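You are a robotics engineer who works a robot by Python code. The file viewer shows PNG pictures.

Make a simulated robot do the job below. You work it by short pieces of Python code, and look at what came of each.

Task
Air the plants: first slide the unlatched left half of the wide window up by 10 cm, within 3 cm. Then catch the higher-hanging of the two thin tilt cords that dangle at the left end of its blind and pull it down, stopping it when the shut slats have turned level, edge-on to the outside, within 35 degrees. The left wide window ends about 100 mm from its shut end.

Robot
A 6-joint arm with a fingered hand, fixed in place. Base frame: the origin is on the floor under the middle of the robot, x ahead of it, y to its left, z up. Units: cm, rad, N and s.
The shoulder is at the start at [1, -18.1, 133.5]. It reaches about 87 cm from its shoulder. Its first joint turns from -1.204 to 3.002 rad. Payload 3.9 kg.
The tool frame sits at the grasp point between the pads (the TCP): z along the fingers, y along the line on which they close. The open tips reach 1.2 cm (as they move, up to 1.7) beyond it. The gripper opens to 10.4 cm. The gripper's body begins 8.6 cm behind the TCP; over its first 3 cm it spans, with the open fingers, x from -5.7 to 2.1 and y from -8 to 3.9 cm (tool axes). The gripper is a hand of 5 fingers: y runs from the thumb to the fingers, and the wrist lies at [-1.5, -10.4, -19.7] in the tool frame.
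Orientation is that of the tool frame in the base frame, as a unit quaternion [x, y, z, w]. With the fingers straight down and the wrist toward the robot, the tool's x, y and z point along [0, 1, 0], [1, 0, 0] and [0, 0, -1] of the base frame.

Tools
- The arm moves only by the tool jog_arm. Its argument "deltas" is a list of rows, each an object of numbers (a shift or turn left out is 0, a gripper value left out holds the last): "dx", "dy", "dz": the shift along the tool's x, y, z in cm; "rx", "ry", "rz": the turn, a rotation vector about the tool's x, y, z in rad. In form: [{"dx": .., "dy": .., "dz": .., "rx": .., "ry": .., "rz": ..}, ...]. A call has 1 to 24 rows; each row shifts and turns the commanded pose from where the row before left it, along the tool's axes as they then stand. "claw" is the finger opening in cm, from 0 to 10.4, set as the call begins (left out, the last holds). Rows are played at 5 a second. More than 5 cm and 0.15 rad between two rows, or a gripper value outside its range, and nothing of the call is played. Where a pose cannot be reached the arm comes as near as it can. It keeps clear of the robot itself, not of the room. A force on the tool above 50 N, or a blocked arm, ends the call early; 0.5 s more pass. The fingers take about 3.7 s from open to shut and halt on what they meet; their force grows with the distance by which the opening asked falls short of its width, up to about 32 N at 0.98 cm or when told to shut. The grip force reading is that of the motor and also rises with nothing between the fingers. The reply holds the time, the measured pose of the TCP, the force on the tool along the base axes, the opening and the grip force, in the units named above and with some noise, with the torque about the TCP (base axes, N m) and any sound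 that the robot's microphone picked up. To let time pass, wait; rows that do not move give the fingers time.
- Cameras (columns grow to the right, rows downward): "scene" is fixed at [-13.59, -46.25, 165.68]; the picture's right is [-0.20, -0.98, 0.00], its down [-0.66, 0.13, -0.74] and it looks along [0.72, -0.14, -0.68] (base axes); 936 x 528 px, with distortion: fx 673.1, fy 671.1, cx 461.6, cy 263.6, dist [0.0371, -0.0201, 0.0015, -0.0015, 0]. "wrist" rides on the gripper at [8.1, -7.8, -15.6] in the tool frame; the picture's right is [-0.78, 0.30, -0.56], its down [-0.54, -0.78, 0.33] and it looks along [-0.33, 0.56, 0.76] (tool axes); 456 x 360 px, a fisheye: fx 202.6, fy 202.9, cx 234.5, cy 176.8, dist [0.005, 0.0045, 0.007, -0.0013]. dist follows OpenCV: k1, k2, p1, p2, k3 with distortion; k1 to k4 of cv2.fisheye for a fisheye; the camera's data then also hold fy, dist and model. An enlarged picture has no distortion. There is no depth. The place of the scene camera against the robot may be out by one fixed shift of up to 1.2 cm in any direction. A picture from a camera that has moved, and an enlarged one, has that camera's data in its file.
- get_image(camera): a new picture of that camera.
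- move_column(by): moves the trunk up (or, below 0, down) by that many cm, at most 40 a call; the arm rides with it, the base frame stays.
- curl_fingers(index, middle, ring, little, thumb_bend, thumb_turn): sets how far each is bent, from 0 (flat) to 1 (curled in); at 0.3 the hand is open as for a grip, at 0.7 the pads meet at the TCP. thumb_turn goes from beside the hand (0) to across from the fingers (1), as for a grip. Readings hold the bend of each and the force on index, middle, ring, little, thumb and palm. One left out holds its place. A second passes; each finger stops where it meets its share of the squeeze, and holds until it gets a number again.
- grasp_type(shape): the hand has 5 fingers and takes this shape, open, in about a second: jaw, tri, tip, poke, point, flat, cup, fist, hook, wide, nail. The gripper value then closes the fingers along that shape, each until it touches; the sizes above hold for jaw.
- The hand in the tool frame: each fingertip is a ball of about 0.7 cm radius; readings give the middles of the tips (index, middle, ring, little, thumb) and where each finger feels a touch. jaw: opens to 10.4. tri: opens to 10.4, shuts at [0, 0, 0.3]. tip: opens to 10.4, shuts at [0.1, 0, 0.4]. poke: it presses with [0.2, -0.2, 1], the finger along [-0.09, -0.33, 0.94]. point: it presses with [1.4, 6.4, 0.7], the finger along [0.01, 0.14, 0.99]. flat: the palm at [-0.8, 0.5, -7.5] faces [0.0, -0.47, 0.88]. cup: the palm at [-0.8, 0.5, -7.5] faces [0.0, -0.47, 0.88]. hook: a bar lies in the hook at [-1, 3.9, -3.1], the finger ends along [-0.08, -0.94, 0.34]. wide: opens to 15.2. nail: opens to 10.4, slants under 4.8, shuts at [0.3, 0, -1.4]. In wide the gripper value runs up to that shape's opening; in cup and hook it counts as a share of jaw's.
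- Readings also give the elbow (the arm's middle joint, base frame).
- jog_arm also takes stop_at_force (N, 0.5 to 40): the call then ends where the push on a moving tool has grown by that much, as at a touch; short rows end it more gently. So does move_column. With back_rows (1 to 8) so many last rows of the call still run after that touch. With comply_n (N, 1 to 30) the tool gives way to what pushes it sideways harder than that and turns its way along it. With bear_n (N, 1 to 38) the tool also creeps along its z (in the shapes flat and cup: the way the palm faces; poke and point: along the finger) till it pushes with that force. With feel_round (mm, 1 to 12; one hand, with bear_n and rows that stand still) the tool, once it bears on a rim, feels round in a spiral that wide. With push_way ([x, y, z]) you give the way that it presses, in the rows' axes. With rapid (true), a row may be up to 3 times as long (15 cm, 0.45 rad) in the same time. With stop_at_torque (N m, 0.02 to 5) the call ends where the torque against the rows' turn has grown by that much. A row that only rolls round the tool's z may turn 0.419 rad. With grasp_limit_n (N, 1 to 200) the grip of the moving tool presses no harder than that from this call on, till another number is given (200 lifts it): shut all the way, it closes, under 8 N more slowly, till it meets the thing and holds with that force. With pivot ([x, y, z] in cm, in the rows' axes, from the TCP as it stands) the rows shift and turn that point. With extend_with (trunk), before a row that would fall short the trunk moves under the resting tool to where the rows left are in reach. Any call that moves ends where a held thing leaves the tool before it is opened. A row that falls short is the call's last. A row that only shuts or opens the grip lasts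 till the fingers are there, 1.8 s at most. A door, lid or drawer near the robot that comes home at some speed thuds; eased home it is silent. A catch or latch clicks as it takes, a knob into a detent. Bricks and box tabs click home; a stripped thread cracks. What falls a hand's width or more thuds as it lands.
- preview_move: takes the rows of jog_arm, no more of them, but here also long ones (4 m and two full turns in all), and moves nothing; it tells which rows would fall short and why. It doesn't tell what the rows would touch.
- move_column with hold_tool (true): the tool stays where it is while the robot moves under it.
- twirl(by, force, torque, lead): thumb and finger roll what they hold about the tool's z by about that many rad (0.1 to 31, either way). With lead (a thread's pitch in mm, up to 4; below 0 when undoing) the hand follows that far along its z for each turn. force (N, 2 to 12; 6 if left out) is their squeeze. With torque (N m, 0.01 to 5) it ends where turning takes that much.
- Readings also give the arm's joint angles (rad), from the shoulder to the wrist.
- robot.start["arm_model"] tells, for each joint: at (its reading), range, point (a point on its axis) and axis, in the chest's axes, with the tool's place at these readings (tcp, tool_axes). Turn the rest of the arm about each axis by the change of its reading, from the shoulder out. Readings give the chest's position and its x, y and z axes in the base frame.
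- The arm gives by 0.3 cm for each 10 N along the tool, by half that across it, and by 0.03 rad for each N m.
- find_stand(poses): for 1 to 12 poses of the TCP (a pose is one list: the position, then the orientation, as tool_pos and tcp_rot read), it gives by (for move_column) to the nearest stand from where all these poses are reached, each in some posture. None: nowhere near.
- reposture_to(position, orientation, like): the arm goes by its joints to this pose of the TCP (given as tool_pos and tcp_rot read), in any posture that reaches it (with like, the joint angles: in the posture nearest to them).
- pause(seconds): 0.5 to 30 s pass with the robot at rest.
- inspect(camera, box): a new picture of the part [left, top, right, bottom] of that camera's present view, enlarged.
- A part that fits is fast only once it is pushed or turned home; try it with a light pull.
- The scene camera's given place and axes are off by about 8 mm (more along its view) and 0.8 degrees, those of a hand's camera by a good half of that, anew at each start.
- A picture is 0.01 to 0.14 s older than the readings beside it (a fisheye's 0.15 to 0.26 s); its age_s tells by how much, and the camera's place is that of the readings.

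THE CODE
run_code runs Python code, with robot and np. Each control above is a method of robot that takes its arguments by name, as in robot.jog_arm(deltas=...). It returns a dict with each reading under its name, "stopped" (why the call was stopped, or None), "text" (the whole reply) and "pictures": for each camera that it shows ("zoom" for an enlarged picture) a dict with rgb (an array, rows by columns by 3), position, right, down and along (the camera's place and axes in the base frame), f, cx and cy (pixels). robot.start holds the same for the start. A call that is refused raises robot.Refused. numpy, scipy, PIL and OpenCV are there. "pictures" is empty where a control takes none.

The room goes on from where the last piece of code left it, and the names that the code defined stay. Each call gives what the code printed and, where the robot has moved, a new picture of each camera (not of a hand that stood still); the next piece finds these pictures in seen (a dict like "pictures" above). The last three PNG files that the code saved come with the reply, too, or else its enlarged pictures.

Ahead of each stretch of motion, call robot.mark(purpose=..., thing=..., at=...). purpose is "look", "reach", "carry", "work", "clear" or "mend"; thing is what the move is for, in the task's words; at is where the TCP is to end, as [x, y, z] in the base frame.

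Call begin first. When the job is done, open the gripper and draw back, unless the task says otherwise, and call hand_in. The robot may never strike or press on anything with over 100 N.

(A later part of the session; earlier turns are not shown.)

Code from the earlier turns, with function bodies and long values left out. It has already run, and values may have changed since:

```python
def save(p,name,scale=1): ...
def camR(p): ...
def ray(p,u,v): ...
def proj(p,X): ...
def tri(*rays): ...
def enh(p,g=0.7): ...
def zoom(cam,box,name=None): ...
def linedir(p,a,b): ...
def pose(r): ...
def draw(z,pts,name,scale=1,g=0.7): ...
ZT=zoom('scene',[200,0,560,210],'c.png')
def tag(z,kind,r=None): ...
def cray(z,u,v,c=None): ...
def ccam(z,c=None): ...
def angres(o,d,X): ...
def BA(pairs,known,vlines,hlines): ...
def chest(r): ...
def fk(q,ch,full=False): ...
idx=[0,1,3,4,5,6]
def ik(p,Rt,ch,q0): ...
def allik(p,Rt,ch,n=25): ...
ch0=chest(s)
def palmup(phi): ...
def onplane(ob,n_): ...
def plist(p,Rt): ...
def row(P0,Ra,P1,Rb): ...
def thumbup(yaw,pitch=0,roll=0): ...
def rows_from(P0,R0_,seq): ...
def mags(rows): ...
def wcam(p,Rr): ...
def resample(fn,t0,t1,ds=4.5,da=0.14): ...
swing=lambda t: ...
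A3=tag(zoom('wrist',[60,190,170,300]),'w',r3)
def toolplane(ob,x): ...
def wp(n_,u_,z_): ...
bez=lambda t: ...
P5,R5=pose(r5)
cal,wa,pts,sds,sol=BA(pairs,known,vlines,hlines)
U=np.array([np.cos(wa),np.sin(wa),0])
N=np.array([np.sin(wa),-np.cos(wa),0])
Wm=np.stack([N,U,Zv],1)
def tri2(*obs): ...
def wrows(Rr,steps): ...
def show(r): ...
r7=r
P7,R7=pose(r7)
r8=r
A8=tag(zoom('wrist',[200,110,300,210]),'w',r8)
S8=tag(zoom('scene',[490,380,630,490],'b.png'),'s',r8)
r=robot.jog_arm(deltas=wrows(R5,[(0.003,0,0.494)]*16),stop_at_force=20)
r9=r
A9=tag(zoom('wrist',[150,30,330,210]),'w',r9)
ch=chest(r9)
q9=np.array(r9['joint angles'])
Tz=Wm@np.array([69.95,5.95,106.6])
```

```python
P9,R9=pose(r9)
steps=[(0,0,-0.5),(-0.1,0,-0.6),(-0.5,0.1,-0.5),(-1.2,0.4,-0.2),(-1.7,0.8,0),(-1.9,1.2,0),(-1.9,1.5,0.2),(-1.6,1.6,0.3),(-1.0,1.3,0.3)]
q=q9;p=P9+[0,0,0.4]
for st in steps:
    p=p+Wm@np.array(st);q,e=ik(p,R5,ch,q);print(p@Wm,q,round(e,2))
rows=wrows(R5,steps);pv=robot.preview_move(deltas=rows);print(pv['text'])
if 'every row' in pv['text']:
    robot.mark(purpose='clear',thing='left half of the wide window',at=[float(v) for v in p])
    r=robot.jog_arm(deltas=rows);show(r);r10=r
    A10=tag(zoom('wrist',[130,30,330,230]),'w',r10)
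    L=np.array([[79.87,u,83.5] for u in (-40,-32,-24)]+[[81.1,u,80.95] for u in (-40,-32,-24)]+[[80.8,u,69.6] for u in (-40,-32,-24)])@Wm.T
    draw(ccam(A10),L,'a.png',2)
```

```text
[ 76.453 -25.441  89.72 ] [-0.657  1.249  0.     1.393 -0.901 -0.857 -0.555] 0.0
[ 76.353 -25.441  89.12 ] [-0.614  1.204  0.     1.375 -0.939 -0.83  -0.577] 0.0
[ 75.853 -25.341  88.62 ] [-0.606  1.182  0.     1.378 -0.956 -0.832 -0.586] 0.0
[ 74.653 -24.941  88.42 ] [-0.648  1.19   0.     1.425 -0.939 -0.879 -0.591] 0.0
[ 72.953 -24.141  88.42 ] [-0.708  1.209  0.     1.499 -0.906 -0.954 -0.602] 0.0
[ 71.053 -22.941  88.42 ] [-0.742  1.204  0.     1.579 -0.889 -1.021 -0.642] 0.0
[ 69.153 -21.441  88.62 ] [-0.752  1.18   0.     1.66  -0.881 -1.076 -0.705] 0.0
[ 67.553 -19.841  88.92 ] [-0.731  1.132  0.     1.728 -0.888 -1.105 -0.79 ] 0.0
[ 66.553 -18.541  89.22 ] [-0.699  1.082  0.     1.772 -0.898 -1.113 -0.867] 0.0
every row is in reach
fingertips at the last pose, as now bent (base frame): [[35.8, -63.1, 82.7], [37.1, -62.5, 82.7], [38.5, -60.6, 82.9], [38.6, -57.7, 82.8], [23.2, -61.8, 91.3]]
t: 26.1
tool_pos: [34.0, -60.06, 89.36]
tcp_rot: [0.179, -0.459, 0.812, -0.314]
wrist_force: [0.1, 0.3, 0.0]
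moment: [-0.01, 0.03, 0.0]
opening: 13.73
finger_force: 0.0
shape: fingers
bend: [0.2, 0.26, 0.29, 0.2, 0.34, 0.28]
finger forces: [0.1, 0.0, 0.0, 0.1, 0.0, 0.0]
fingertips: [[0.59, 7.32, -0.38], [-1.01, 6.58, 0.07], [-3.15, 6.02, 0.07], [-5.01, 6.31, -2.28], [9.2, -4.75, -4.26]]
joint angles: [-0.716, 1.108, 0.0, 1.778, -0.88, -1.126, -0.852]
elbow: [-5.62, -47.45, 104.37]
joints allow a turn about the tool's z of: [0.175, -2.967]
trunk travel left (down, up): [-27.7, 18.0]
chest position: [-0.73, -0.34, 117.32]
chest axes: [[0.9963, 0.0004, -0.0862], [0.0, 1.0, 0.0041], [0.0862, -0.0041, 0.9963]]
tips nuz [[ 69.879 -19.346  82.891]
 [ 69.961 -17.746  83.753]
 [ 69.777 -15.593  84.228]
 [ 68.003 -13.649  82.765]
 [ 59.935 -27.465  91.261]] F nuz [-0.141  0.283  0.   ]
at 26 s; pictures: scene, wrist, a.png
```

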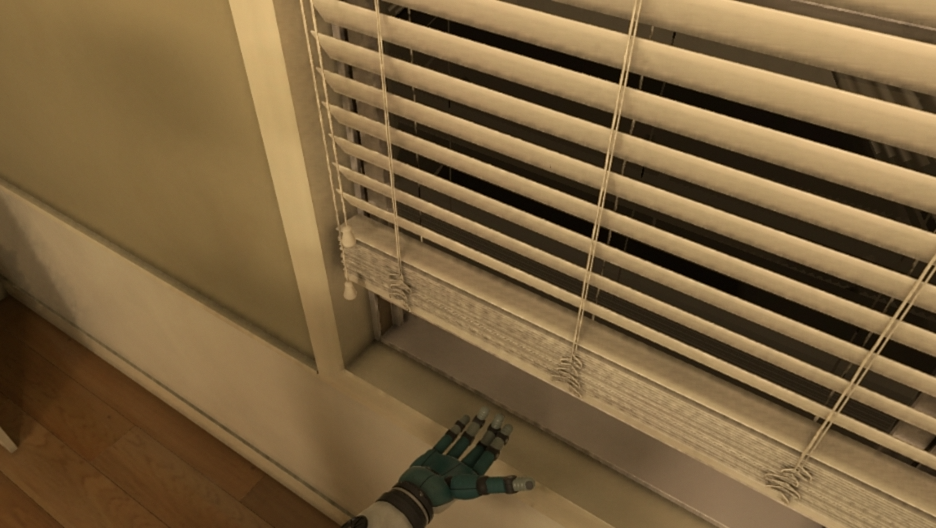

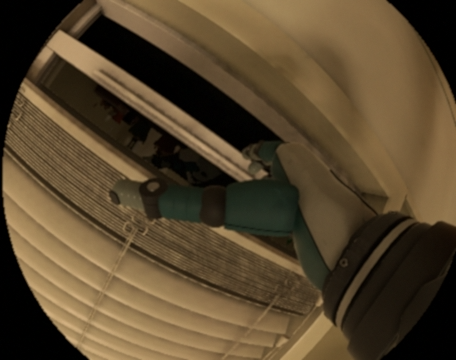

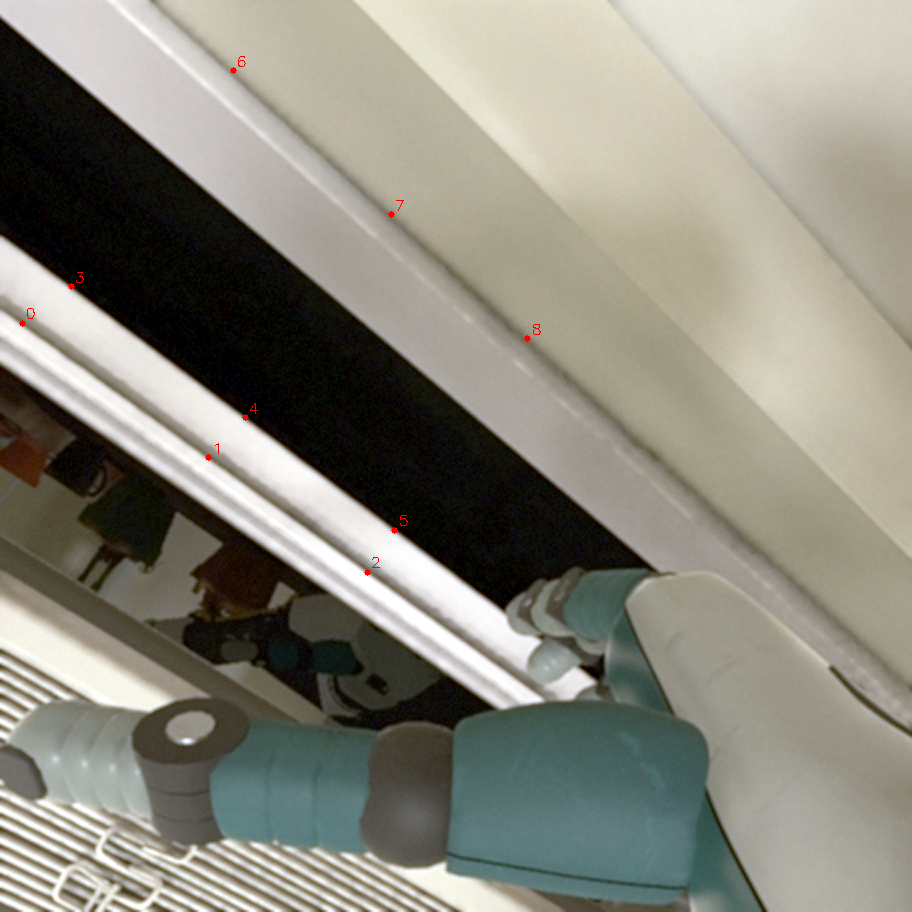

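```python
def onu(ob,u_):
    o,d=cray(*ob);return (o+d*(u_-o@U)/(d@U))@Wm
for a,b in (((294,77),(337,143)),((307,168),(351,227)),((321,253),(363,306))):
    A=onu((ZT,*a),11.75);B=onu((ZT,*b),11.75);print(A,B,np.linalg.norm(B-A),np.degrees(np.arctan2(A[2]-B[2],B[0]-A[0])))
Rc=thumbup(60,18,0)
Tg=Wm@np.array([69.96,5.94,106.6])
Pg=Tg-Rc@np.array([0.1,0,0.35])
robot.mark(purpose='reach',thing='higher-hanging tilt cord',at=[float(v) for v in Pg])
r=robot.grasp_type(shape='tip');show(r);r11=r
P11,R11=pose(r11);q11=np.array(r11['joint angles']);ch=chest(r11)
Pp=Pg-4.5*(np.cos(np.radians(60))*N+np.sin(np.radians(60))*U)
qc=np.array([-0.04,0.9,0,1.73,-1.23,-0.61,-2.45])
qs,_=ik(P11,R11,ch,q11);qe,e=ik(Pp,Rc,ch,qc);print(qs,qe,e)
for dz in (0,-3,-6,-8): print(ik(Pg+[0,0,dz],Rc,ch,qc))
hp=np.array([[0.6,6,0.5],[0.5,6.5,-4],[-4.5,4,-4],[0,-6,0.3],[8.1,-7.8,-15.6]])
for t in np.linspace(0,1,11):
    p,Rr=fk(qs+(qe-qs)*t,ch);H=(p+hp@Rr.T)@Wm;print(p@Wm,H[:,0].round(1))
```

```text
[ 74.796  11.75  130.09 ] [ 76.851  11.75  126.074] 4.511033542040775 62.902903029517454
[ 74.707  11.75  125.724] [ 76.977  11.75  121.619] 4.691274251020601 61.05966077768624
[ 74.737  11.75  121.267] [ 77.023  11.75  117.136] 4.721894442726153 61.03919097447306
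t: 27.0
tool_pos: [33.99, -60.05, 89.37]
tcp_rot: [0.179, -0.459, 0.812, -0.314]
wrist_force: [0.0, -0.3, 0.8]
moment: [-0.05, -0.02, -0.01]
opening: 9.29
finger_force: 0.0
shape: tip
bend: [0.31, 0.9, 0.92, 0.93, 0.33, 0.95]
finger forces: [0.0, 0.0, 0.1, 0.1, 0.0, 0.1]
fingertips: [[-0.04, 5.92, 0.23], [-0.97, -0.29, -4.13], [-2.43, -0.75, -4.97], [-3.68, -0.87, -5.72], [0.38, -6.03, 0.16]]
joint angles: [-0.716, 1.108, 0.0, 1.778, -0.88, -1.126, -0.85]
elbow: [-5.49, -47.73, 104.57]
trunk travel left (down, up): [-27.7, 18.0]
chest position: [-0.74, -0.32, 117.32]
chest axes: [[0.9963, 0.0003, -0.0861], [0.0, 1.0, 0.004], [0.0861, -0.004, 0.9963]]
tips nuz [[ 69.698 -18.703  84.413]
 [ 62.816 -17.432  87.49 ]
 [ 61.931 -15.928  87.448]
 [ 61.287 -14.646  87.162]
 [ 63.474 -18.798  94.623]] F nuz [ 0.212 -0.213  0.8  ]
[-0.701  1.09   0.     1.761 -0.892 -1.106 -0.854] [-0.539  1.446  0.     1.842 -1.054 -1.075 -2.071] 0.12540935243080262
(array([-0.072,  0.934,  0.   ,  1.736, -1.187, -0.616, -2.468]), np.float64(2.82508849099092e-13))
(array([-0.07 ,  0.876,  0.   ,  1.667, -1.334, -0.587, -2.359]), np.float64(9.910341823317349e-11))
(array([-0.064,  0.825,  0.   ,  1.594, -1.487, -0.568, -2.237]), np.float64(4.6387750705092365e-14))
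(array([-0.057,  0.794,  0.   ,  1.544, -1.591, -0.562, -2.151]), np.float64(2.888610294582788e-12))
[ 66.455 -18.574  89.37 ] [69.9 66.3 65.3 63.6 48.7]
[ 67.238 -16.414  91.36 ] [70.9 67.4 66.1 64.2 49.9]
[ 67.846 -14.243  93.307] [71.8 68.4 66.8 64.6 51. ]
[ 68.285 -12.077  95.2  ] [72.5 69.3 67.4 64.7 51.8]
[68.564 -9.931 97.029] [73.  70.  68.  64.7 52.5]
[68.694 -7.817 98.785] [73.4 70.7 68.5 64.6 52.9]
[ 68.688  -5.749 100.464] [73.6 71.1 68.9 64.3 53.2]
[ 68.559  -3.738 102.06 ] [73.7 71.4 69.3 63.9 53.2]
[ 68.322  -1.796 103.573] [73.6 71.5 69.6 63.5 53. ]
[ 67.992   0.07  105.002] [73.3 71.5 69.7 63.  52.6]
[ 67.585   1.851 106.349] [72.9 71.2 69.8 62.5 52.1]
at 27 s; pictures: scene, wrist
```

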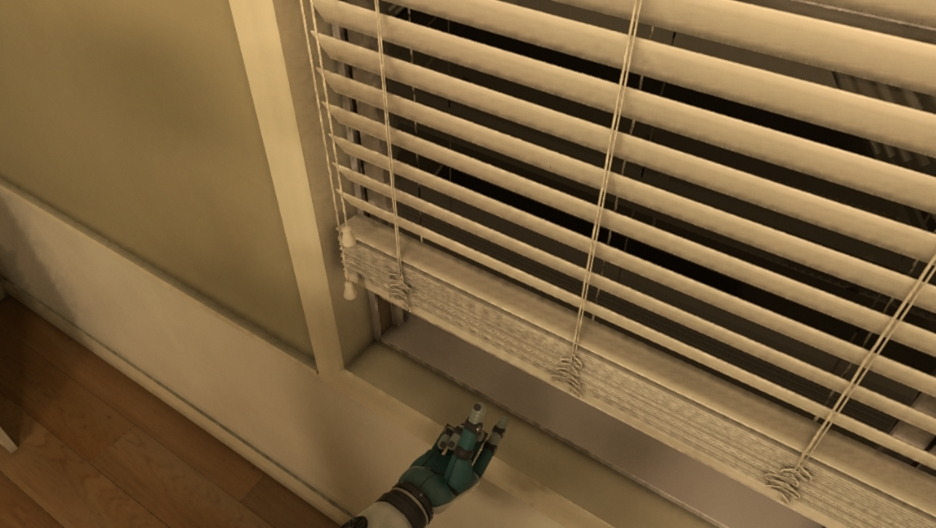

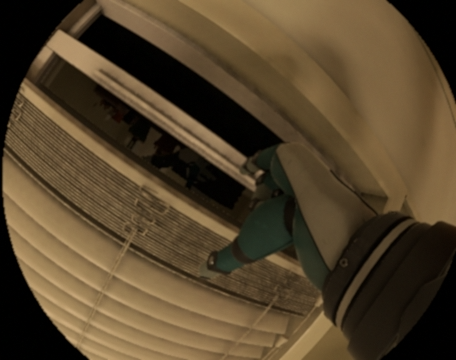

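```python
Rc=thumbup(56,20,0)
Pg=Tg-Rc@np.array([0.1,0,0.35]);Pp=Pg-4*Rc[:,2]
qe,e=ik(Pp,Rc,ch,qc);print(qe,e,ik(Pg,Rc,ch,qc))
pm,Rm=fk((qs+qe)/2,ch);print(pm@Wm)
qm,e=ik(pm-4.5*N+2*U,Rm,ch,(qs+qe)/2);print(qm,e)
bez=lambda t:fk((1-t)**2*qs+2*t*(1-t)*qm+t*t*qe,ch)
tt=np.linspace(0,1,19)[1:];tt=0.5*tt+0.5*(3*tt**2-2*tt**3)
seq=[bez(t) for t in tt]
for p,Rr in seq: H=(p+hp@Rr.T)@Wm;print(p@Wm,H[:,0].round(1))
rows=rows_from(P11,R11,seq);print(mags(rows));print(robot.preview_move(deltas=rows)['text'])
```

```text
[-0.231  1.005  0.     1.797 -1.213 -0.816 -2.361] 3.4541513954633527e-14 (array([-0.02 ,  0.833,  0.   ,  1.733, -1.205, -0.653, -2.554]), np.float64(5.068020865845964e-14))
[68.284 -7.013 97.251]
[-0.475  0.921  0.     1.91  -1.094 -0.997 -1.755] 4.4872808305444016e-14
[ 66.38  -17.669  89.777] [69.9 66.3 65.2 63.5 48.8]
[ 66.296 -16.545  90.316] [69.9 66.3 65.1 63.4 48.9]
[ 66.211 -15.242  90.986] [69.9 66.4 65.  63.2 49. ]
[ 66.133 -13.801  91.784] [69.9 66.5 64.9 63.  49.1]
[ 66.065 -12.263  92.696] [70.  66.6 64.9 62.8 49.3]
[ 66.014 -10.67   93.707] [70.1 66.8 65.  62.6 49.5]
[65.982 -9.062 94.792] [70.3 67.1 65.1 62.4 49.7]
[65.977 -7.474 95.927] [70.4 67.4 65.4 62.2 49.9]
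[66.002 -5.938 97.084] [70.6 67.8 65.7 62.  50.1]
[66.063 -4.483 98.236] [70.9 68.2 66.  61.9 50.3]
[66.165 -3.13  99.359] [71.1 68.6 66.5 61.8 50.4]
[ 66.309  -1.896 100.432] [71.3 69.  67.  61.8 50.6]
[ 66.495  -0.796 101.438] [71.6 69.3 67.5 61.8 50.8]
[ 66.716   0.164 102.362] [71.9 69.7 68.  62.  50.9]
[ 66.964   0.98  103.194] [72.1 70.1 68.5 62.2 51.1]
[ 67.222   1.652 103.921] [72.4 70.4 69.  62.4 51.2]
[ 67.473   2.183 104.533] [72.6 70.7 69.4 62.6 51.4]
[ 67.693   2.58  105.018] [72.8 70.9 69.8 62.9 51.5]
[(1.0, 0.043), (1.2, 0.055), (1.5, 0.065), (1.6, 0.074), (1.8, 0.081), (1.9, 0.087), (1.9, 0.093), (2.0, 0.096), (1.9, 0.099), (1.9, 0.1), (1.8, 0.099), (1.6, 0.097), (1.5, 0.093), (1.4, 0.088), (1.2, 0.08), (1.0, 0.071), (0.8, 0.061), (0.7, 0.049)]
every row is in reach
fingertips at the last pose, as now bent (base frame): [[51.1, -51.7, 105.1], [45.8, -46.4, 102.6], [45.5, -46.2, 100.8], [45.2, -46.1, 99.5], [48.9, -40.1, 105.2]]
at 30 s; pictures: scene, wrist
```

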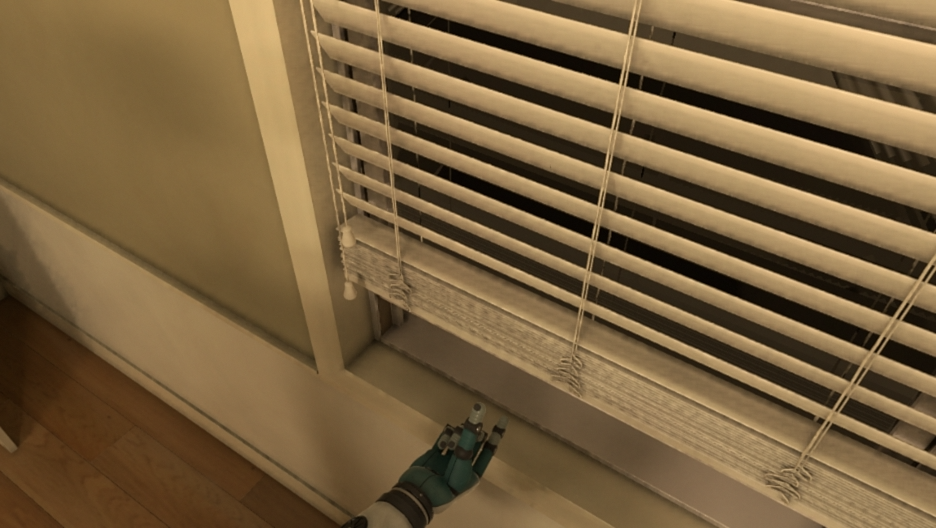

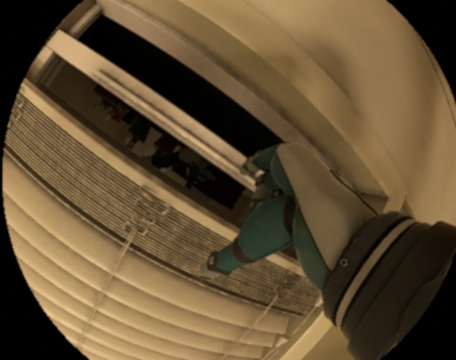

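```python
robot.mark(purpose='reach',thing='higher-hanging tilt cord',at=[float(v) for v in Pg])
r=robot.jog_arm(deltas=[dict(rows[0],claw=3.0)]+rows[1:]);show(r);r12=r
P12,R12=pose(r12);tips12=P12+np.array(r12['fingertips'])@R12.T
mk=np.vstack([tips12[[0,4]],pts['hi tassel top'],pts['hi tassel bot'],pts['low tassel top']+[0,0,10]])
A12=tag(zoom('wrist',[160,160,270,270]),'w',r12);draw(ccam(A12),mk,'a.png',2)
S12=tag(zoom('scene',[305,205,395,295]),'s',r12);draw(ccam(S12),mk,'b.png')
print(proj(ccam(A12),mk)*2,proj(ccam(S12),mk))
```

```text
Traceback (most recent call last):
  File "code32", line 3, in <module>
    r=robot.jog_arm(deltas=[dict(rows[0],claw=3.0)]+rows[1:]);show(r);r12=r
Refused: a row must be an object with the names that the interface gives
at 30 s; pictures: none, as the robot has not moved
```

```python
r=robot.jog_arm(deltas=rows,claw=3.0);show(r);r12=r
P12,R12=pose(r12);tips12=P12+np.array(r12['fingertips'])@R12.T
mk=np.vstack([tips12[[0,4]],pts['hi tassel top'],pts['hi tassel bot'],pts['low tassel top']+[0,0,10]])
A12=tag(zoom('wrist',[160,160,270,270]),'w',r12);draw(ccam(A12),mk,'a.png',2)
S12=tag(zoom('scene',[305,205,395,295]),'s',r12);draw(ccam(S12),mk,'b.png')
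print(proj(ccam(A12),mk)*2,proj(ccam(S12),mk))
```

```text
t: 36.0
tool_pos: [49.94, -46.03, 105.08]
tcp_rot: [0.57, 0.058, 0.816, -0.078]
wrist_force: [0.4, 0.6, 1.4]
moment: [0.01, 0.0, 0.0]
opening: 2.96
finger_force: 0.0
shape: tip
bend: [0.58, 0.93, 0.95, 0.96, 0.58, 1.0]
finger forces: [0.0, 0.0, 0.1, 0.0, 0.0, 0.1]
fingertips: [[-0.06, 2.17, 0.39], [-0.91, -0.27, -4.8], [-2.56, -0.65, -5.5], [-3.6, -0.78, -6.17], [0.08, -2.31, 0.26]]
joint angles: [-0.232, 1.011, 0.0, 1.812, -1.204, -0.824, -2.377]
elbow: [0.55, -46.27, 99.44]
joints allow a turn about the tool's z of: [0.175, -2.269]
trunk travel left (down, up): [-27.7, 18.0]
chest position: [-0.71, -0.42, 117.2]
chest axes: [[0.9962, 0.0003, -0.0867], [0.0, 1.0, 0.0038], [0.0867, -0.0038, 0.9962]]
tips nuz [[ 69.882   1.723 105.17 ]
 [ 65.311  -0.721 102.575]
 [ 64.953  -0.59  100.782]
 [ 64.699  -0.746  99.575]
 [ 66.072   4.086 105.231]] F nuz [-0.14   0.707  1.4  ]
[[640.028 271.53 ]
 [527.77  566.503]
 [386.265 433.336]
 [553.603 505.017]
 [405.206 524.086]] [[602.511 277.668]
 [404.344 334.265]
 [444.674 125.376]
 [459.088 215.315]
 [400.699 129.461]]
at 36 s; pictures: scene, wrist, a.png, b.png
```

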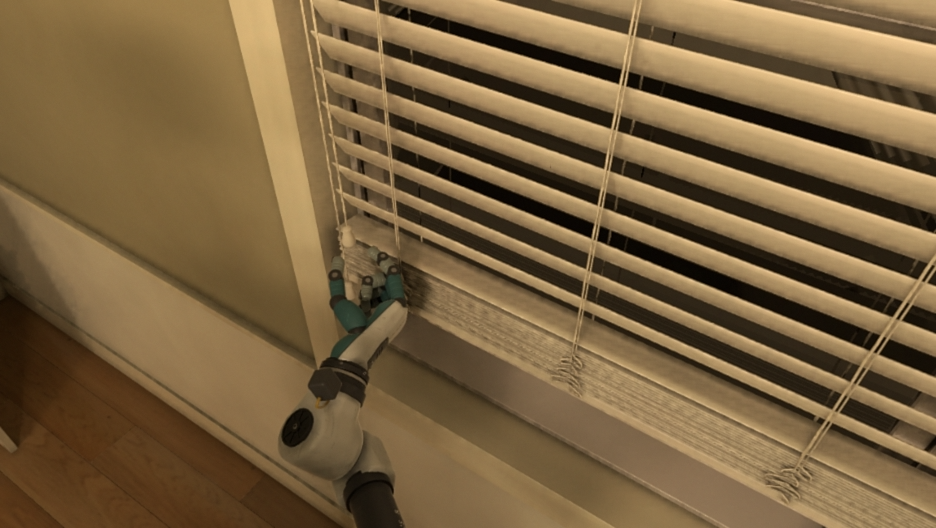

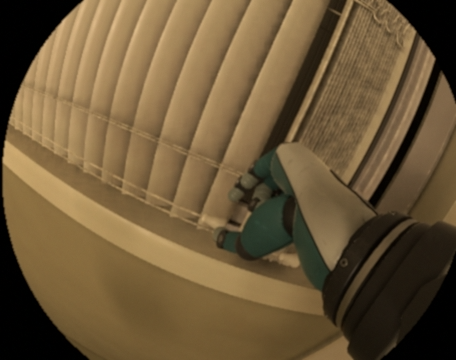

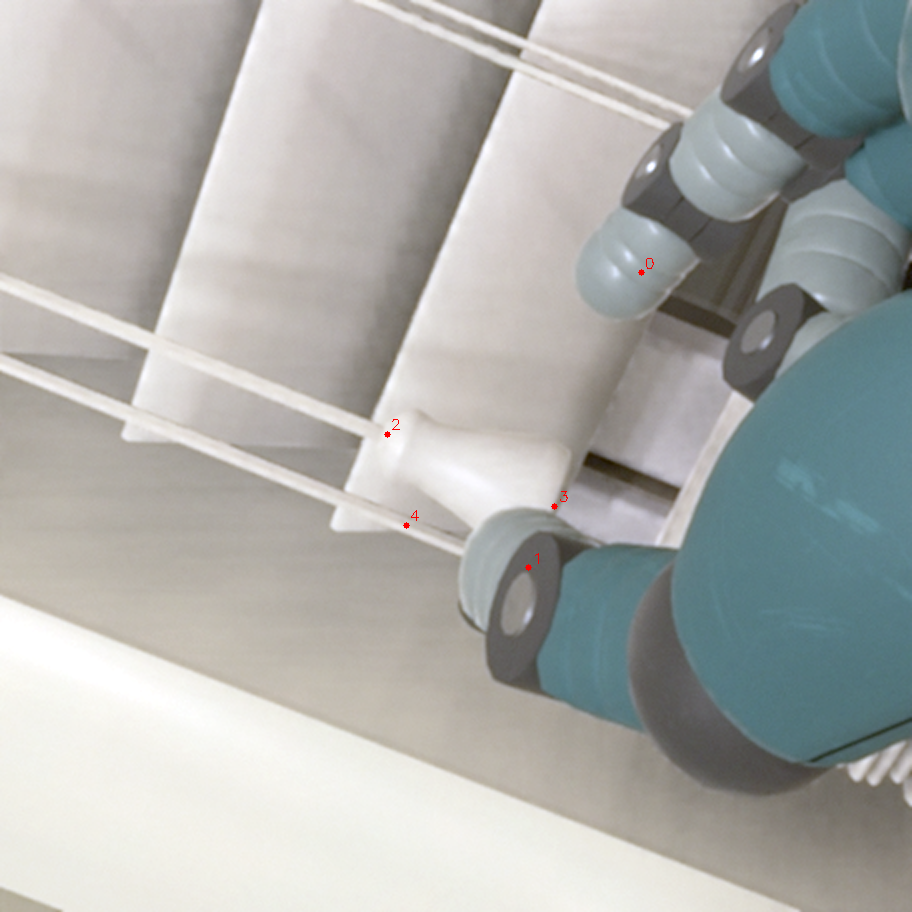

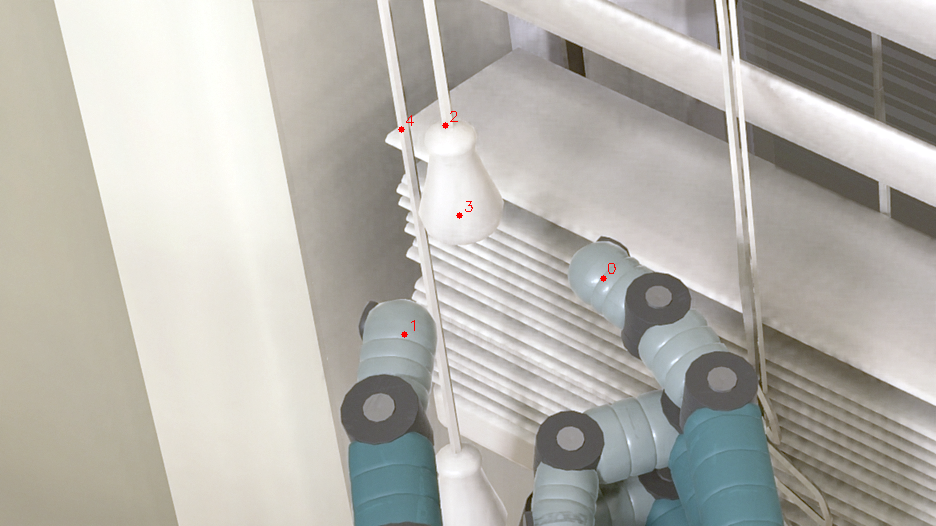

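```python
Ttop=tri(cray(A12,388/2,434/2),cray(S12,446,126),cray(A3,261/2,590/2))[0];Tbot=tri(cray(S12,460,216),cray(A3,375/2,516/2),cray(A12,550/2,503/2))[0]
print(Ttop@Wm,Tbot@Wm)
print('index seen',tri(cray(A12,630/2,267/2),cray(S12,602,276))[0]@Wm,'thumb seen',tri(cray(A12,521/2,568/2),cray(S12,400,334))[0]@Wm)
Tg=Ttop+(Tbot-Ttop)*0.3
Pg=Tg-R12@np.array([0.05,-0.05,0.33]);d=(Pg-P12)@Wm;print(d)
w=np.array([0.1,0.17,0.2,0.19,0.16,0.11,0.07])
r=robot.jog_arm(deltas=wrows(R12,[d*k for k in w]));show(r);r13=r
P13,R13=pose(r13);tips13=P13+np.array(r13['fingertips'])@R13.T
print('tassel in tool',R13.T@(Tg-P13))
mk=np.vstack([tips13[[0,4]],Ttop,Tbot,tips13[[0,4]].mean(0)])
A13=tag(zoom('wrist',[185,170,275,260]),'w',r13);draw(ccam(A13),mk,'a.png',2)
S13=tag(zoom('scene',[305,195,395,285]),'s',r13);draw(ccam(S13),mk,'b.png')
```

```text
[ 69.943   5.921 107.509] [ 70.034   5.998 104.803]
index seen [ 69.828   1.684 105.322] thumb seen [ 66.011   4.119 105.303]
[1.982 3.058 1.457]
t: 38.3
tool_pos: [53.56, -45.18, 106.58]
tcp_rot: [0.57, 0.057, 0.816, -0.078]
wrist_force: [1.1, 0.0, -1.0]
moment: [0.01, -0.01, -0.04]
opening: 2.96
finger_force: 0.1
shape: tip
bend: [0.58, 0.93, 0.95, 0.96, 0.58, 1.0]
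finger forces: [0.0, 0.1, 0.1, 0.0, 0.0, 0.0]
fingertips: [[-0.06, 2.17, 0.39], [-0.91, -0.27, -4.8], [-2.56, -0.65, -5.5], [-3.6, -0.78, -6.17], [0.08, -2.31, 0.26]]
joint angles: [-0.023, 0.833, 0.0, 1.752, -1.192, -0.661, -2.58]
elbow: [3.9, -42.56, 94.32]
joints allow a turn about the tool's z of: [0.524, -2.094]
trunk travel left (down, up): [-27.7, 18.0]
chest position: [-0.68, -0.4, 117.2]
chest axes: [[0.9962, 0.0003, -0.087], [0.0, 1.0, 0.0036], [0.087, -0.0036, 0.9962]]
tips nuz [[ 71.847   4.877 106.667]
 [ 67.269   2.441 104.074]
 [ 66.91    2.574 102.283]
 [ 66.654   2.419 101.075]
 [ 68.039   7.244 106.735]] F nuz [ 0.78   0.776 -1.   ]
tassel in tool [0.034 0.018 0.248]
at 38 s; pictures: scene, wrist, a.png, b.png
```

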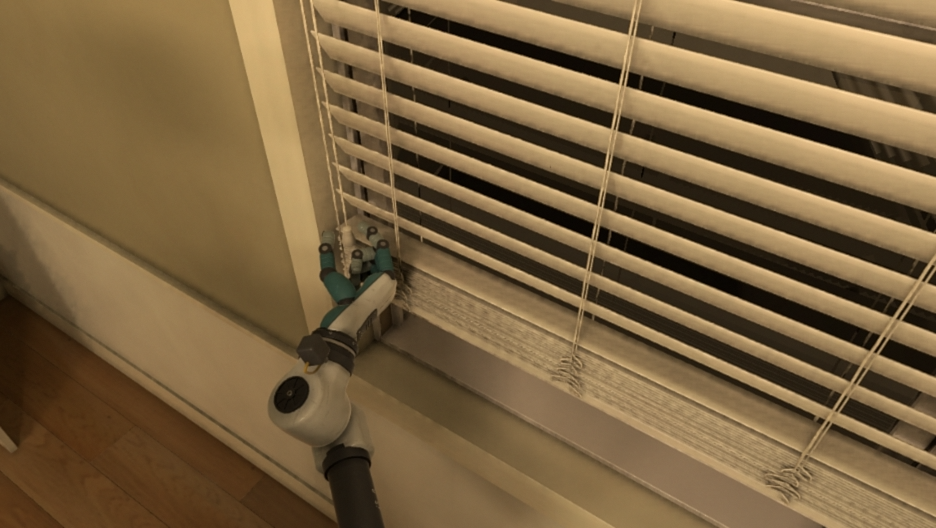

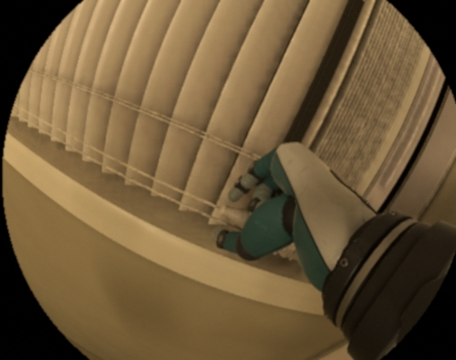

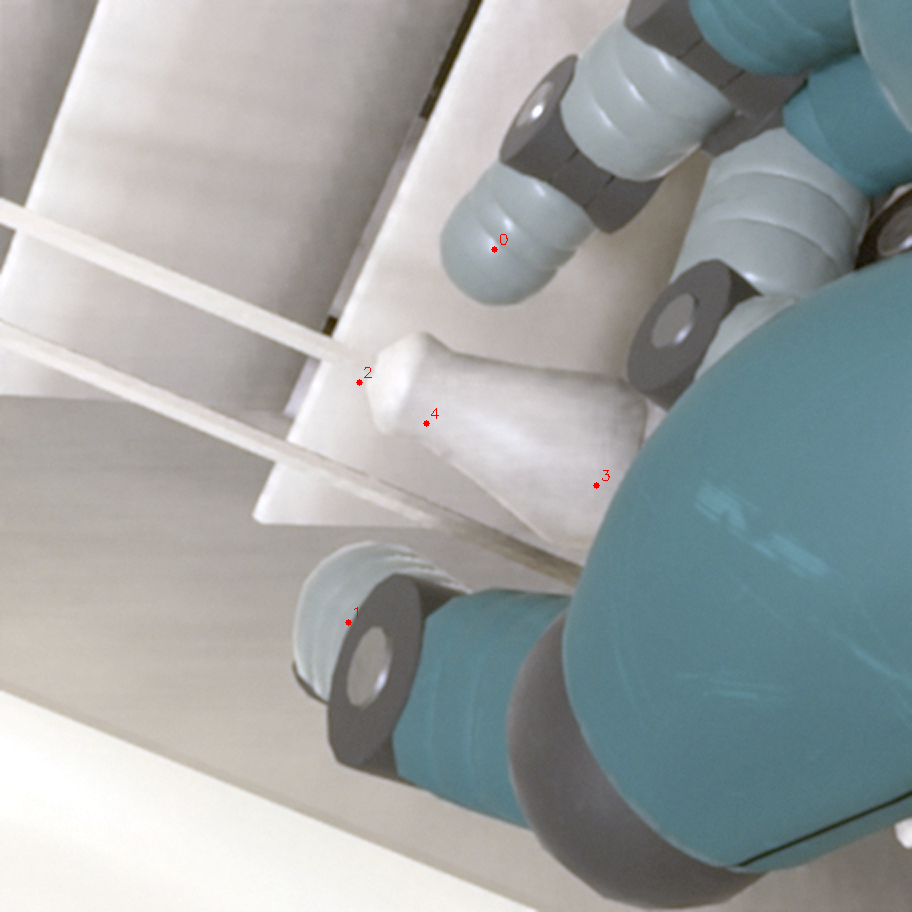

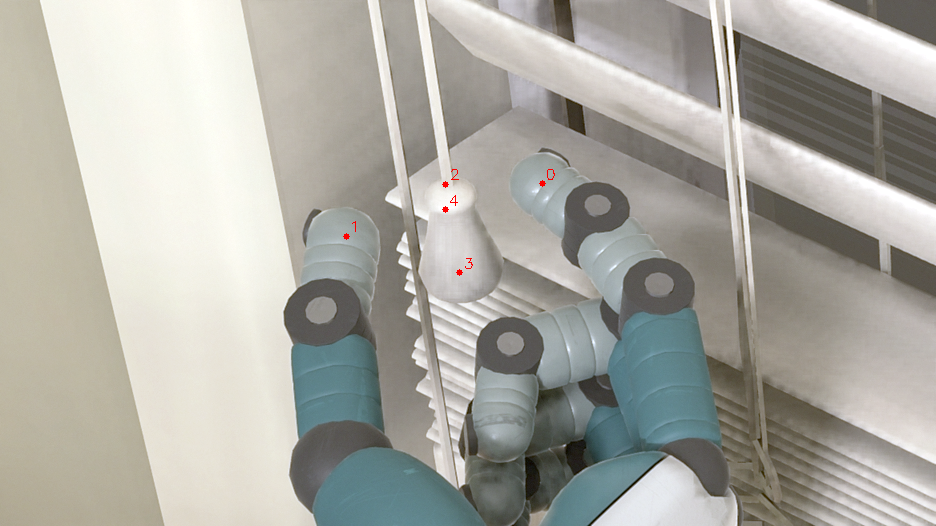

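```python
tl=lambda X:R13.T@(X-P13)
a=tri(cray(A13,372/2,366/2),cray(S13,446,185));i_=tri(cray(A13,499/2,247/2),cray(S13,541,183));t_=tri(cray(A13,367/2,617/2),cray(S13,342,242))
print(tl(a[0]),a[1],tl(i_[0]),i_[1],tl(t_[0]),t_[1])
off=a[0]-(i_[0]+t_[0])/2;fw=R13[:,2]*[1,1,0];fw/=np.linalg.norm(fw);print('forward',off@fw,'side',off@R13[:,1],'up',off[2])
if abs(off@fw)<0.2:
    r=robot.jog_arm(deltas=[dict(dx=0)]*3,claw=0,grasp_limit_n=12);show(r);r14=r
    A14=tag(zoom('wrist',[185,170,275,260]),'w',r14);save(enh(A14),'a.png',2)
    S14=tag(zoom('scene',[305,195,395,285],'b.png'),'s',r14)
```

```text
[0.772 0.113 0.449] [0.09228079986503693, 0.09211953777977931] [-0.131  2.206  0.437] [0.03856507654676135, 0.038145255974360866] [-0.052 -2.309  0.192] [0.102565309481724, 0.10245040315768478]
forward -0.17062138487558867 side 0.1651210211978249 up 0.8576795630797562
t: 40.5
tool_pos: [53.5, -45.15, 106.51]
tcp_rot: [0.57, 0.057, 0.816, -0.078]
wrist_force: [2.3, 1.8, 1.2]
mean force: [0.43, 0.35, 0.39]
moment: [0.02, -0.01, 0.06]
opening: 0.41
finger_force: 12.3
shape: tip
bend: [0.69, 0.98, 1.0, 1.0, 0.66, 1.0]
finger forces: [10.9, 0.1, 0.0, 0.1, 11.1, 0.1]
fingertips: [[0.11, 0.69, 0.41], [-0.86, -0.29, -5.47], [-2.45, -0.75, -6.31], [-3.67, -0.71, -6.8], [-0.03, -1.15, 0.28]]
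touch: [[0.23, 0.29, 0.16], -, -, -, [-0.15, -0.74, 0.1]]
joint angles: [-0.023, 0.836, 0.0, 1.754, -1.189, -0.661, -2.578]
elbow: [4.01, -42.69, 94.65]
joints allow a turn about the tool's z of: [0.524, -2.094]
trunk travel left (down, up): [-27.7, 18.0]
chest position: [-0.57, -0.44, 117.25]
chest axes: [[0.9962, 0.0004, -0.0872], [-0.0001, 1.0, 0.0032], [0.0872, -0.0032, 0.9962]]
tips nuz [[ 70.534   5.652 106.757]
 [ 66.828   1.895 103.821]
 [ 66.317   1.947 102.037]
 [ 66.332   1.888 100.723]
 [ 68.969   6.62  106.573]] F nuz [0.36  2.898 1.2  ]
at 40 s; pictures: scene, wrist, a.png, b.png
```

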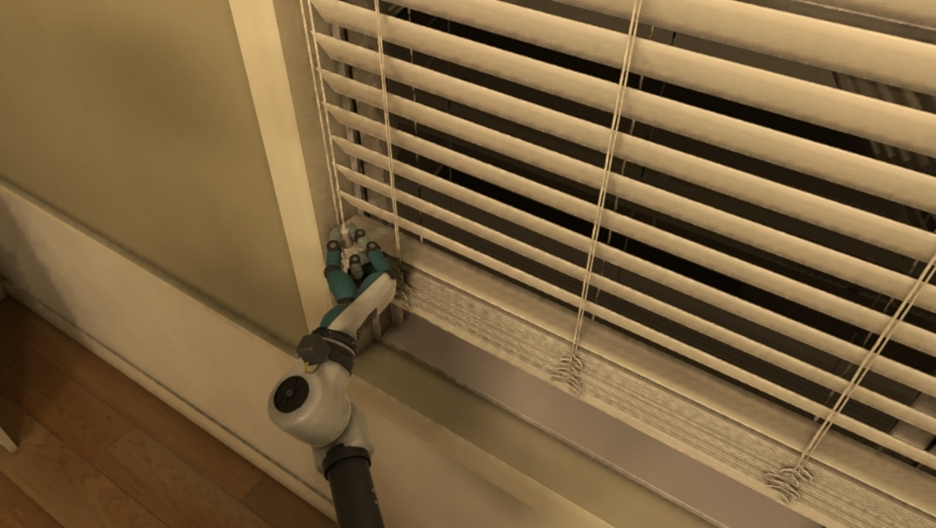

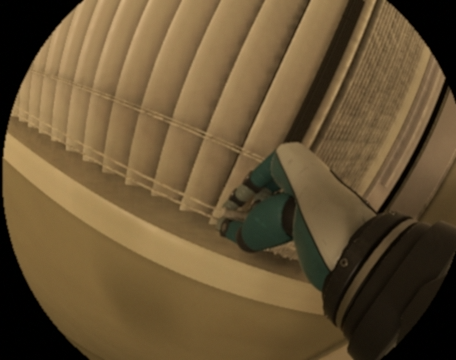

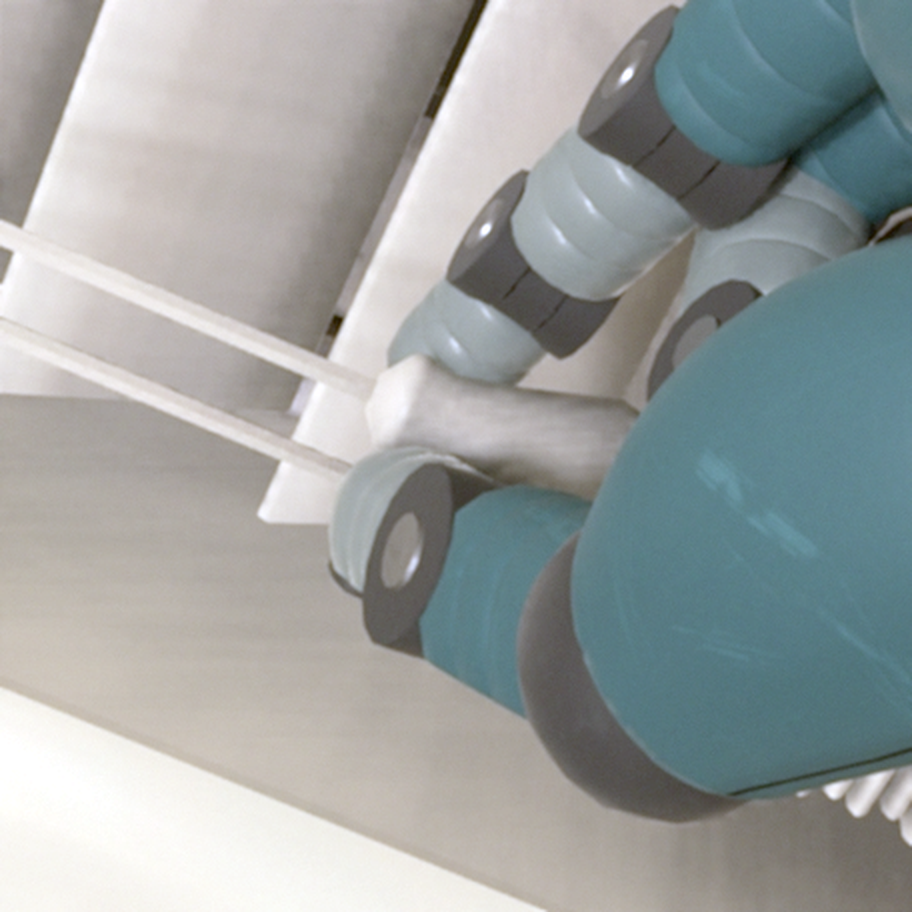

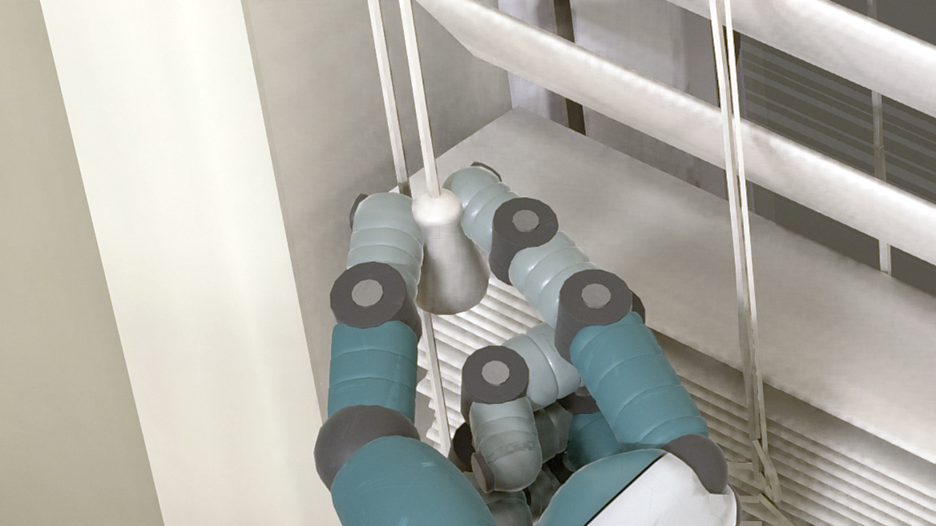

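```python
P14,R14=pose(r14)
robot.mark(purpose='work',thing='higher-hanging tilt cord',at=[float(v) for v in P14-[0,0,5.4]])
r=robot.jog_arm(deltas=wrows(R14,[(0,0,-0.35)]*10),stop_at_force=14);show(r);r15=r
A15=tag(zoom('wrist',[150,150,290,290]),'w',r15);save(enh(A15),'a.png',2)
S15=tag(zoom('scene',[305,200,405,310],'b.png'),'s',r15)
T15=tag(zoom('scene',[200,0,560,210],'c.png'),'s',r15)
```

```text
t: 42.9
tool_pos: [53.49, -45.18, 103.11]
tcp_rot: [0.57, 0.058, 0.816, -0.078]
wrist_force: [2.1, 2.7, 3.8]
moment: [0.01, -0.03, 0.02]
opening: 0.45
finger_force: 12.1
shape: tip
bend: [0.7, 1.0, 1.0, 1.0, 0.66, 1.0]
finger forces: [11.6, 0.0, 0.0, 0.0, 11.7, 0.0]
fingertips: [[0.16, 0.56, 0.42], [-0.88, -0.19, -5.9], [-2.54, -0.47, -6.52], [-3.7, -0.57, -7.01], [0.12, -1.27, 0.26]]
touch: [[0.18, 0.35, 0.21], -, -, -, [0.05, -0.76, 0.02]]
joint angles: [-0.03, 0.787, 0.0, 1.67, -1.353, -0.634, -2.436]
elbow: [3.8, -41.52, 93.42]
joints allow a turn about the tool's z of: [0.698, -1.92]
trunk travel left (down, up): [-27.7, 18.0]
chest position: [-0.57, -0.32, 117.23]
chest axes: [[0.9962, 0.0004, -0.0869], [-0.0001, 1.0, 0.0027], [0.0869, -0.0027, 0.9962]]
tips nuz [[ 70.436   5.691 103.408]
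 [ 66.712   1.475 100.255]
 [ 66.481   1.616  98.482]
 [ 66.37    1.616  97.223]
 [ 68.842   6.6   103.305]] F nuz [-0.417  3.395  3.8  ]
at 43 s; pictures: scene, wrist, a.png, b.png, c.png
```

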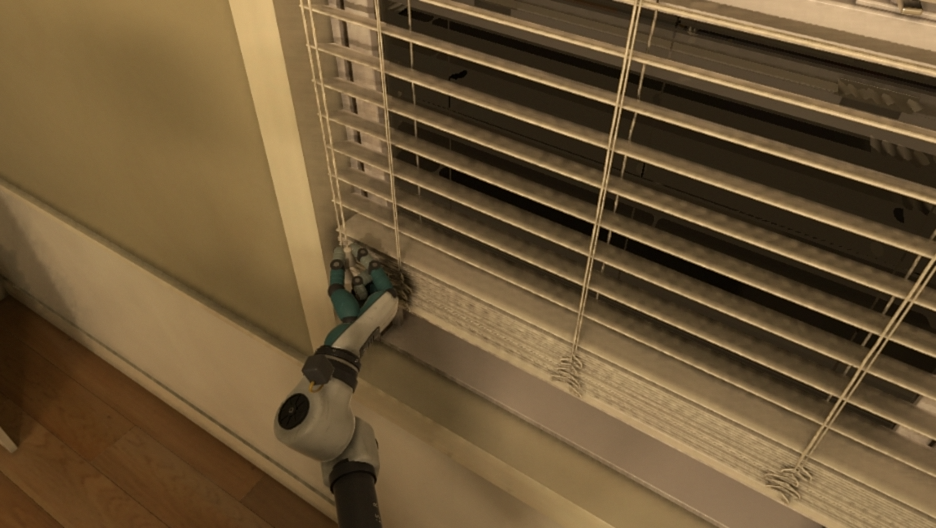

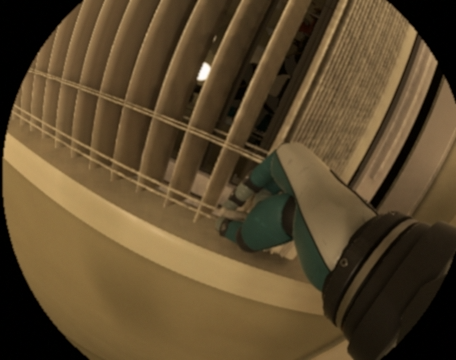

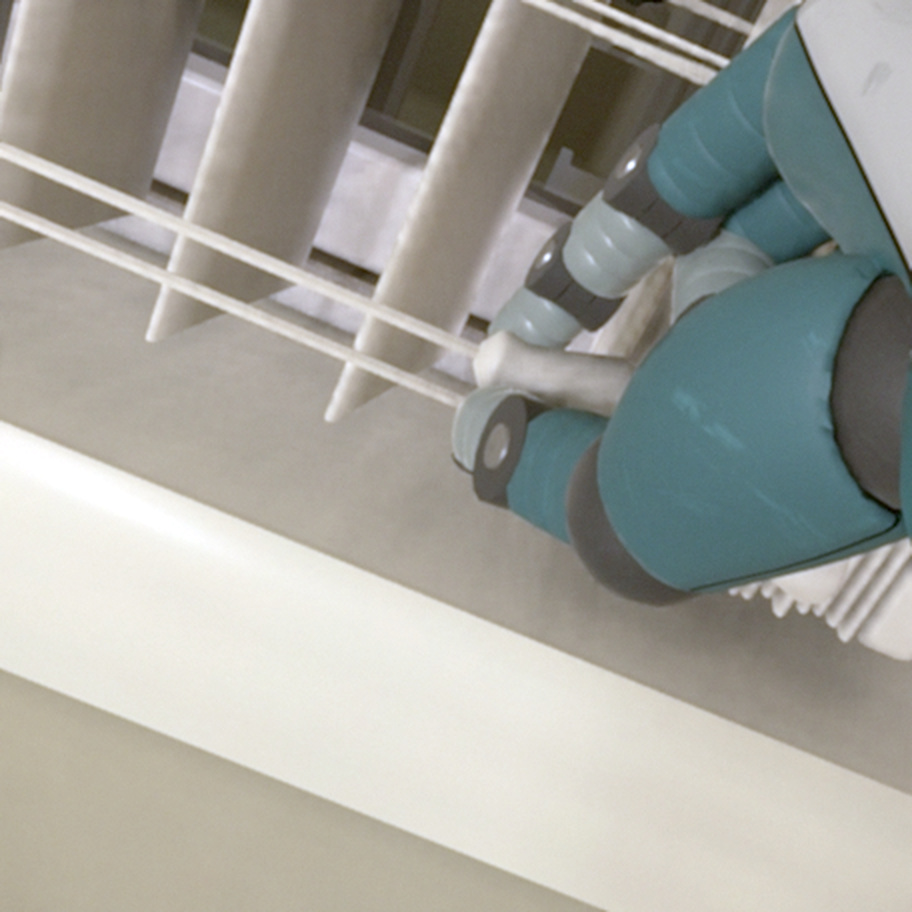

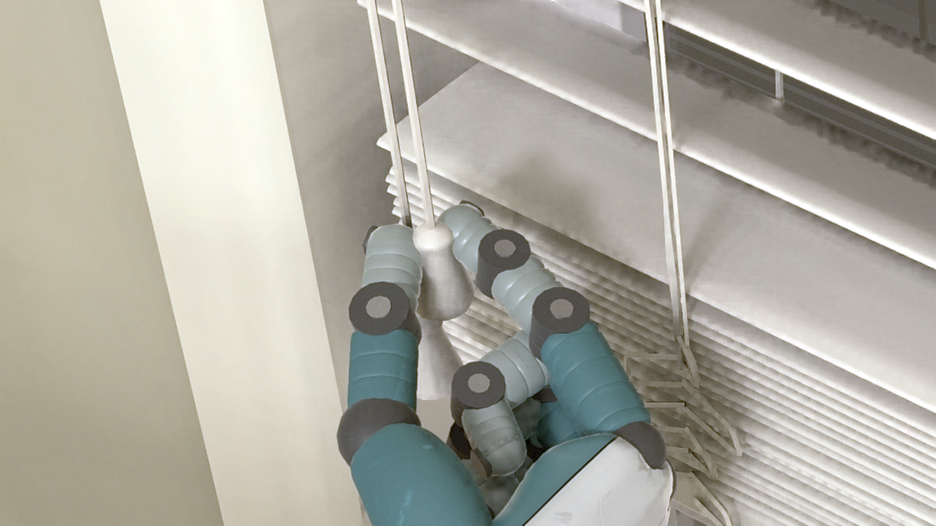

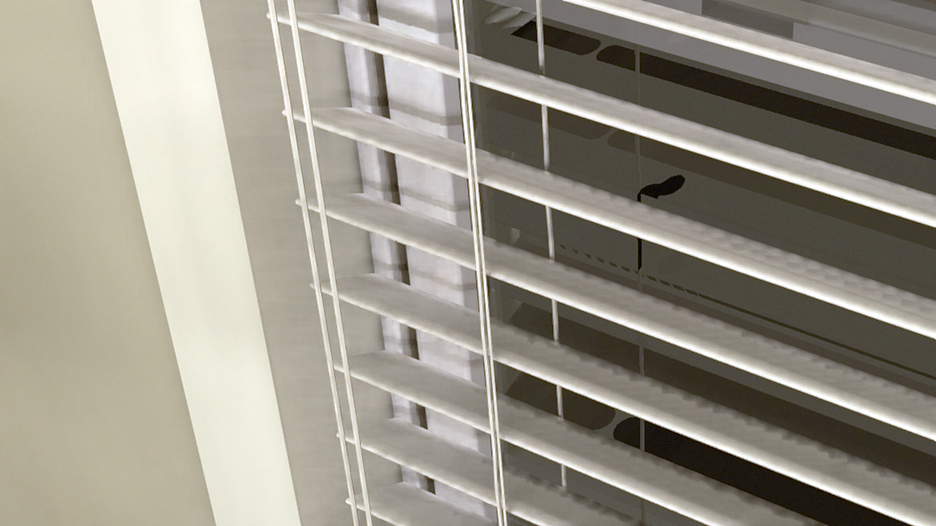

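```python
def tilt(z,prs):
    for a,b in prs:
        A=onu((z,*a),11.75);B=onu((z,*b),11.75);print(A,B,round(np.linalg.norm(B-A),2),round(np.degrees(np.arctan2(A[2]-B[2],B[0]-A[0])),1))
tilt(T15,(((282,112),(352,108)),((296,201),(364,192)),((310,285),(375,273))))
tilt(A15,(((150/2,341/2),(298/2,283/2)),))
```

```text
[ 73.741  11.75  128.859] [ 78.147  11.75  127.297] 4.67 19.5
[ 73.692  11.75  124.497] [ 78.188  11.75  122.954] 4.75 18.9
[ 73.692  11.75  120.028] [ 78.19   11.75  118.462] 4.76 19.2
[ 73.557  11.75  110.661] [ 77.985  11.75  108.681] 4.85 24.1
at 43 s; pictures: none, as the robot has not moved
```

```python
r=robot.jog_arm(deltas=wrows(R14,[(0,-0.06,-0.34)]*5),stop_at_force=10);show(r);r16=r
A16=tag(zoom('wrist',[110,120,270,280]),'w',r16);save(enh(A16),'a.png',2)
S16=tag(zoom('scene',[305,200,405,310],'b.png'),'s',r16)
T16=tag(zoom('scene',[200,0,560,210],'c.png'),'s',r16)
```

```text
t: 44.3
tool_pos: [53.58, -45.23, 101.51]
tcp_rot: [0.57, 0.058, 0.816, -0.079]
wrist_force: [4.3, 5.6, 4.3]
moment: [0.05, -0.01, 0.02]
opening: 0.44
finger_force: 11.8
shape: tip
bend: [0.7, 1.0, 1.0, 1.0, 0.66, 1.0]
finger forces: [10.9, 0.0, 0.0, 0.1, 12.3, 0.0]
fingertips: [[0.16, 0.56, 0.42], [-0.88, -0.19, -5.9], [-2.54, -0.47, -6.52], [-3.7, -0.57, -7.01], [0.12, -1.27, 0.26]]
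touch: [[0.21, 0.17, 0.11], -, -, -, [-0.01, -0.75, 0.17]]
joint angles: [-0.037, 0.771, 0.0, 1.634, -1.426, -0.628, -2.365]
elbow: [3.32, -41.14, 93.35]
joints allow a turn about the tool's z of: [0.873, -1.92]
trunk travel left (down, up): [-27.7, 18.0]
chest position: [-0.65, -0.29, 117.21]
chest axes: [[0.9962, 0.0005, -0.0875], [-0.0003, 1.0, 0.0022], [0.0875, -0.0022, 0.9962]]
tips nuz [[ 70.535   5.72  101.807]
 [ 66.815   1.5    98.655]
 [ 66.583   1.642  96.882]
 [ 66.47    1.643  95.623]
 [ 68.94    6.627 101.706]] F nuz [-0.904  7.002  4.3  ]
at 44 s; pictures: scene, wrist, a.png, b.png, c.png
```

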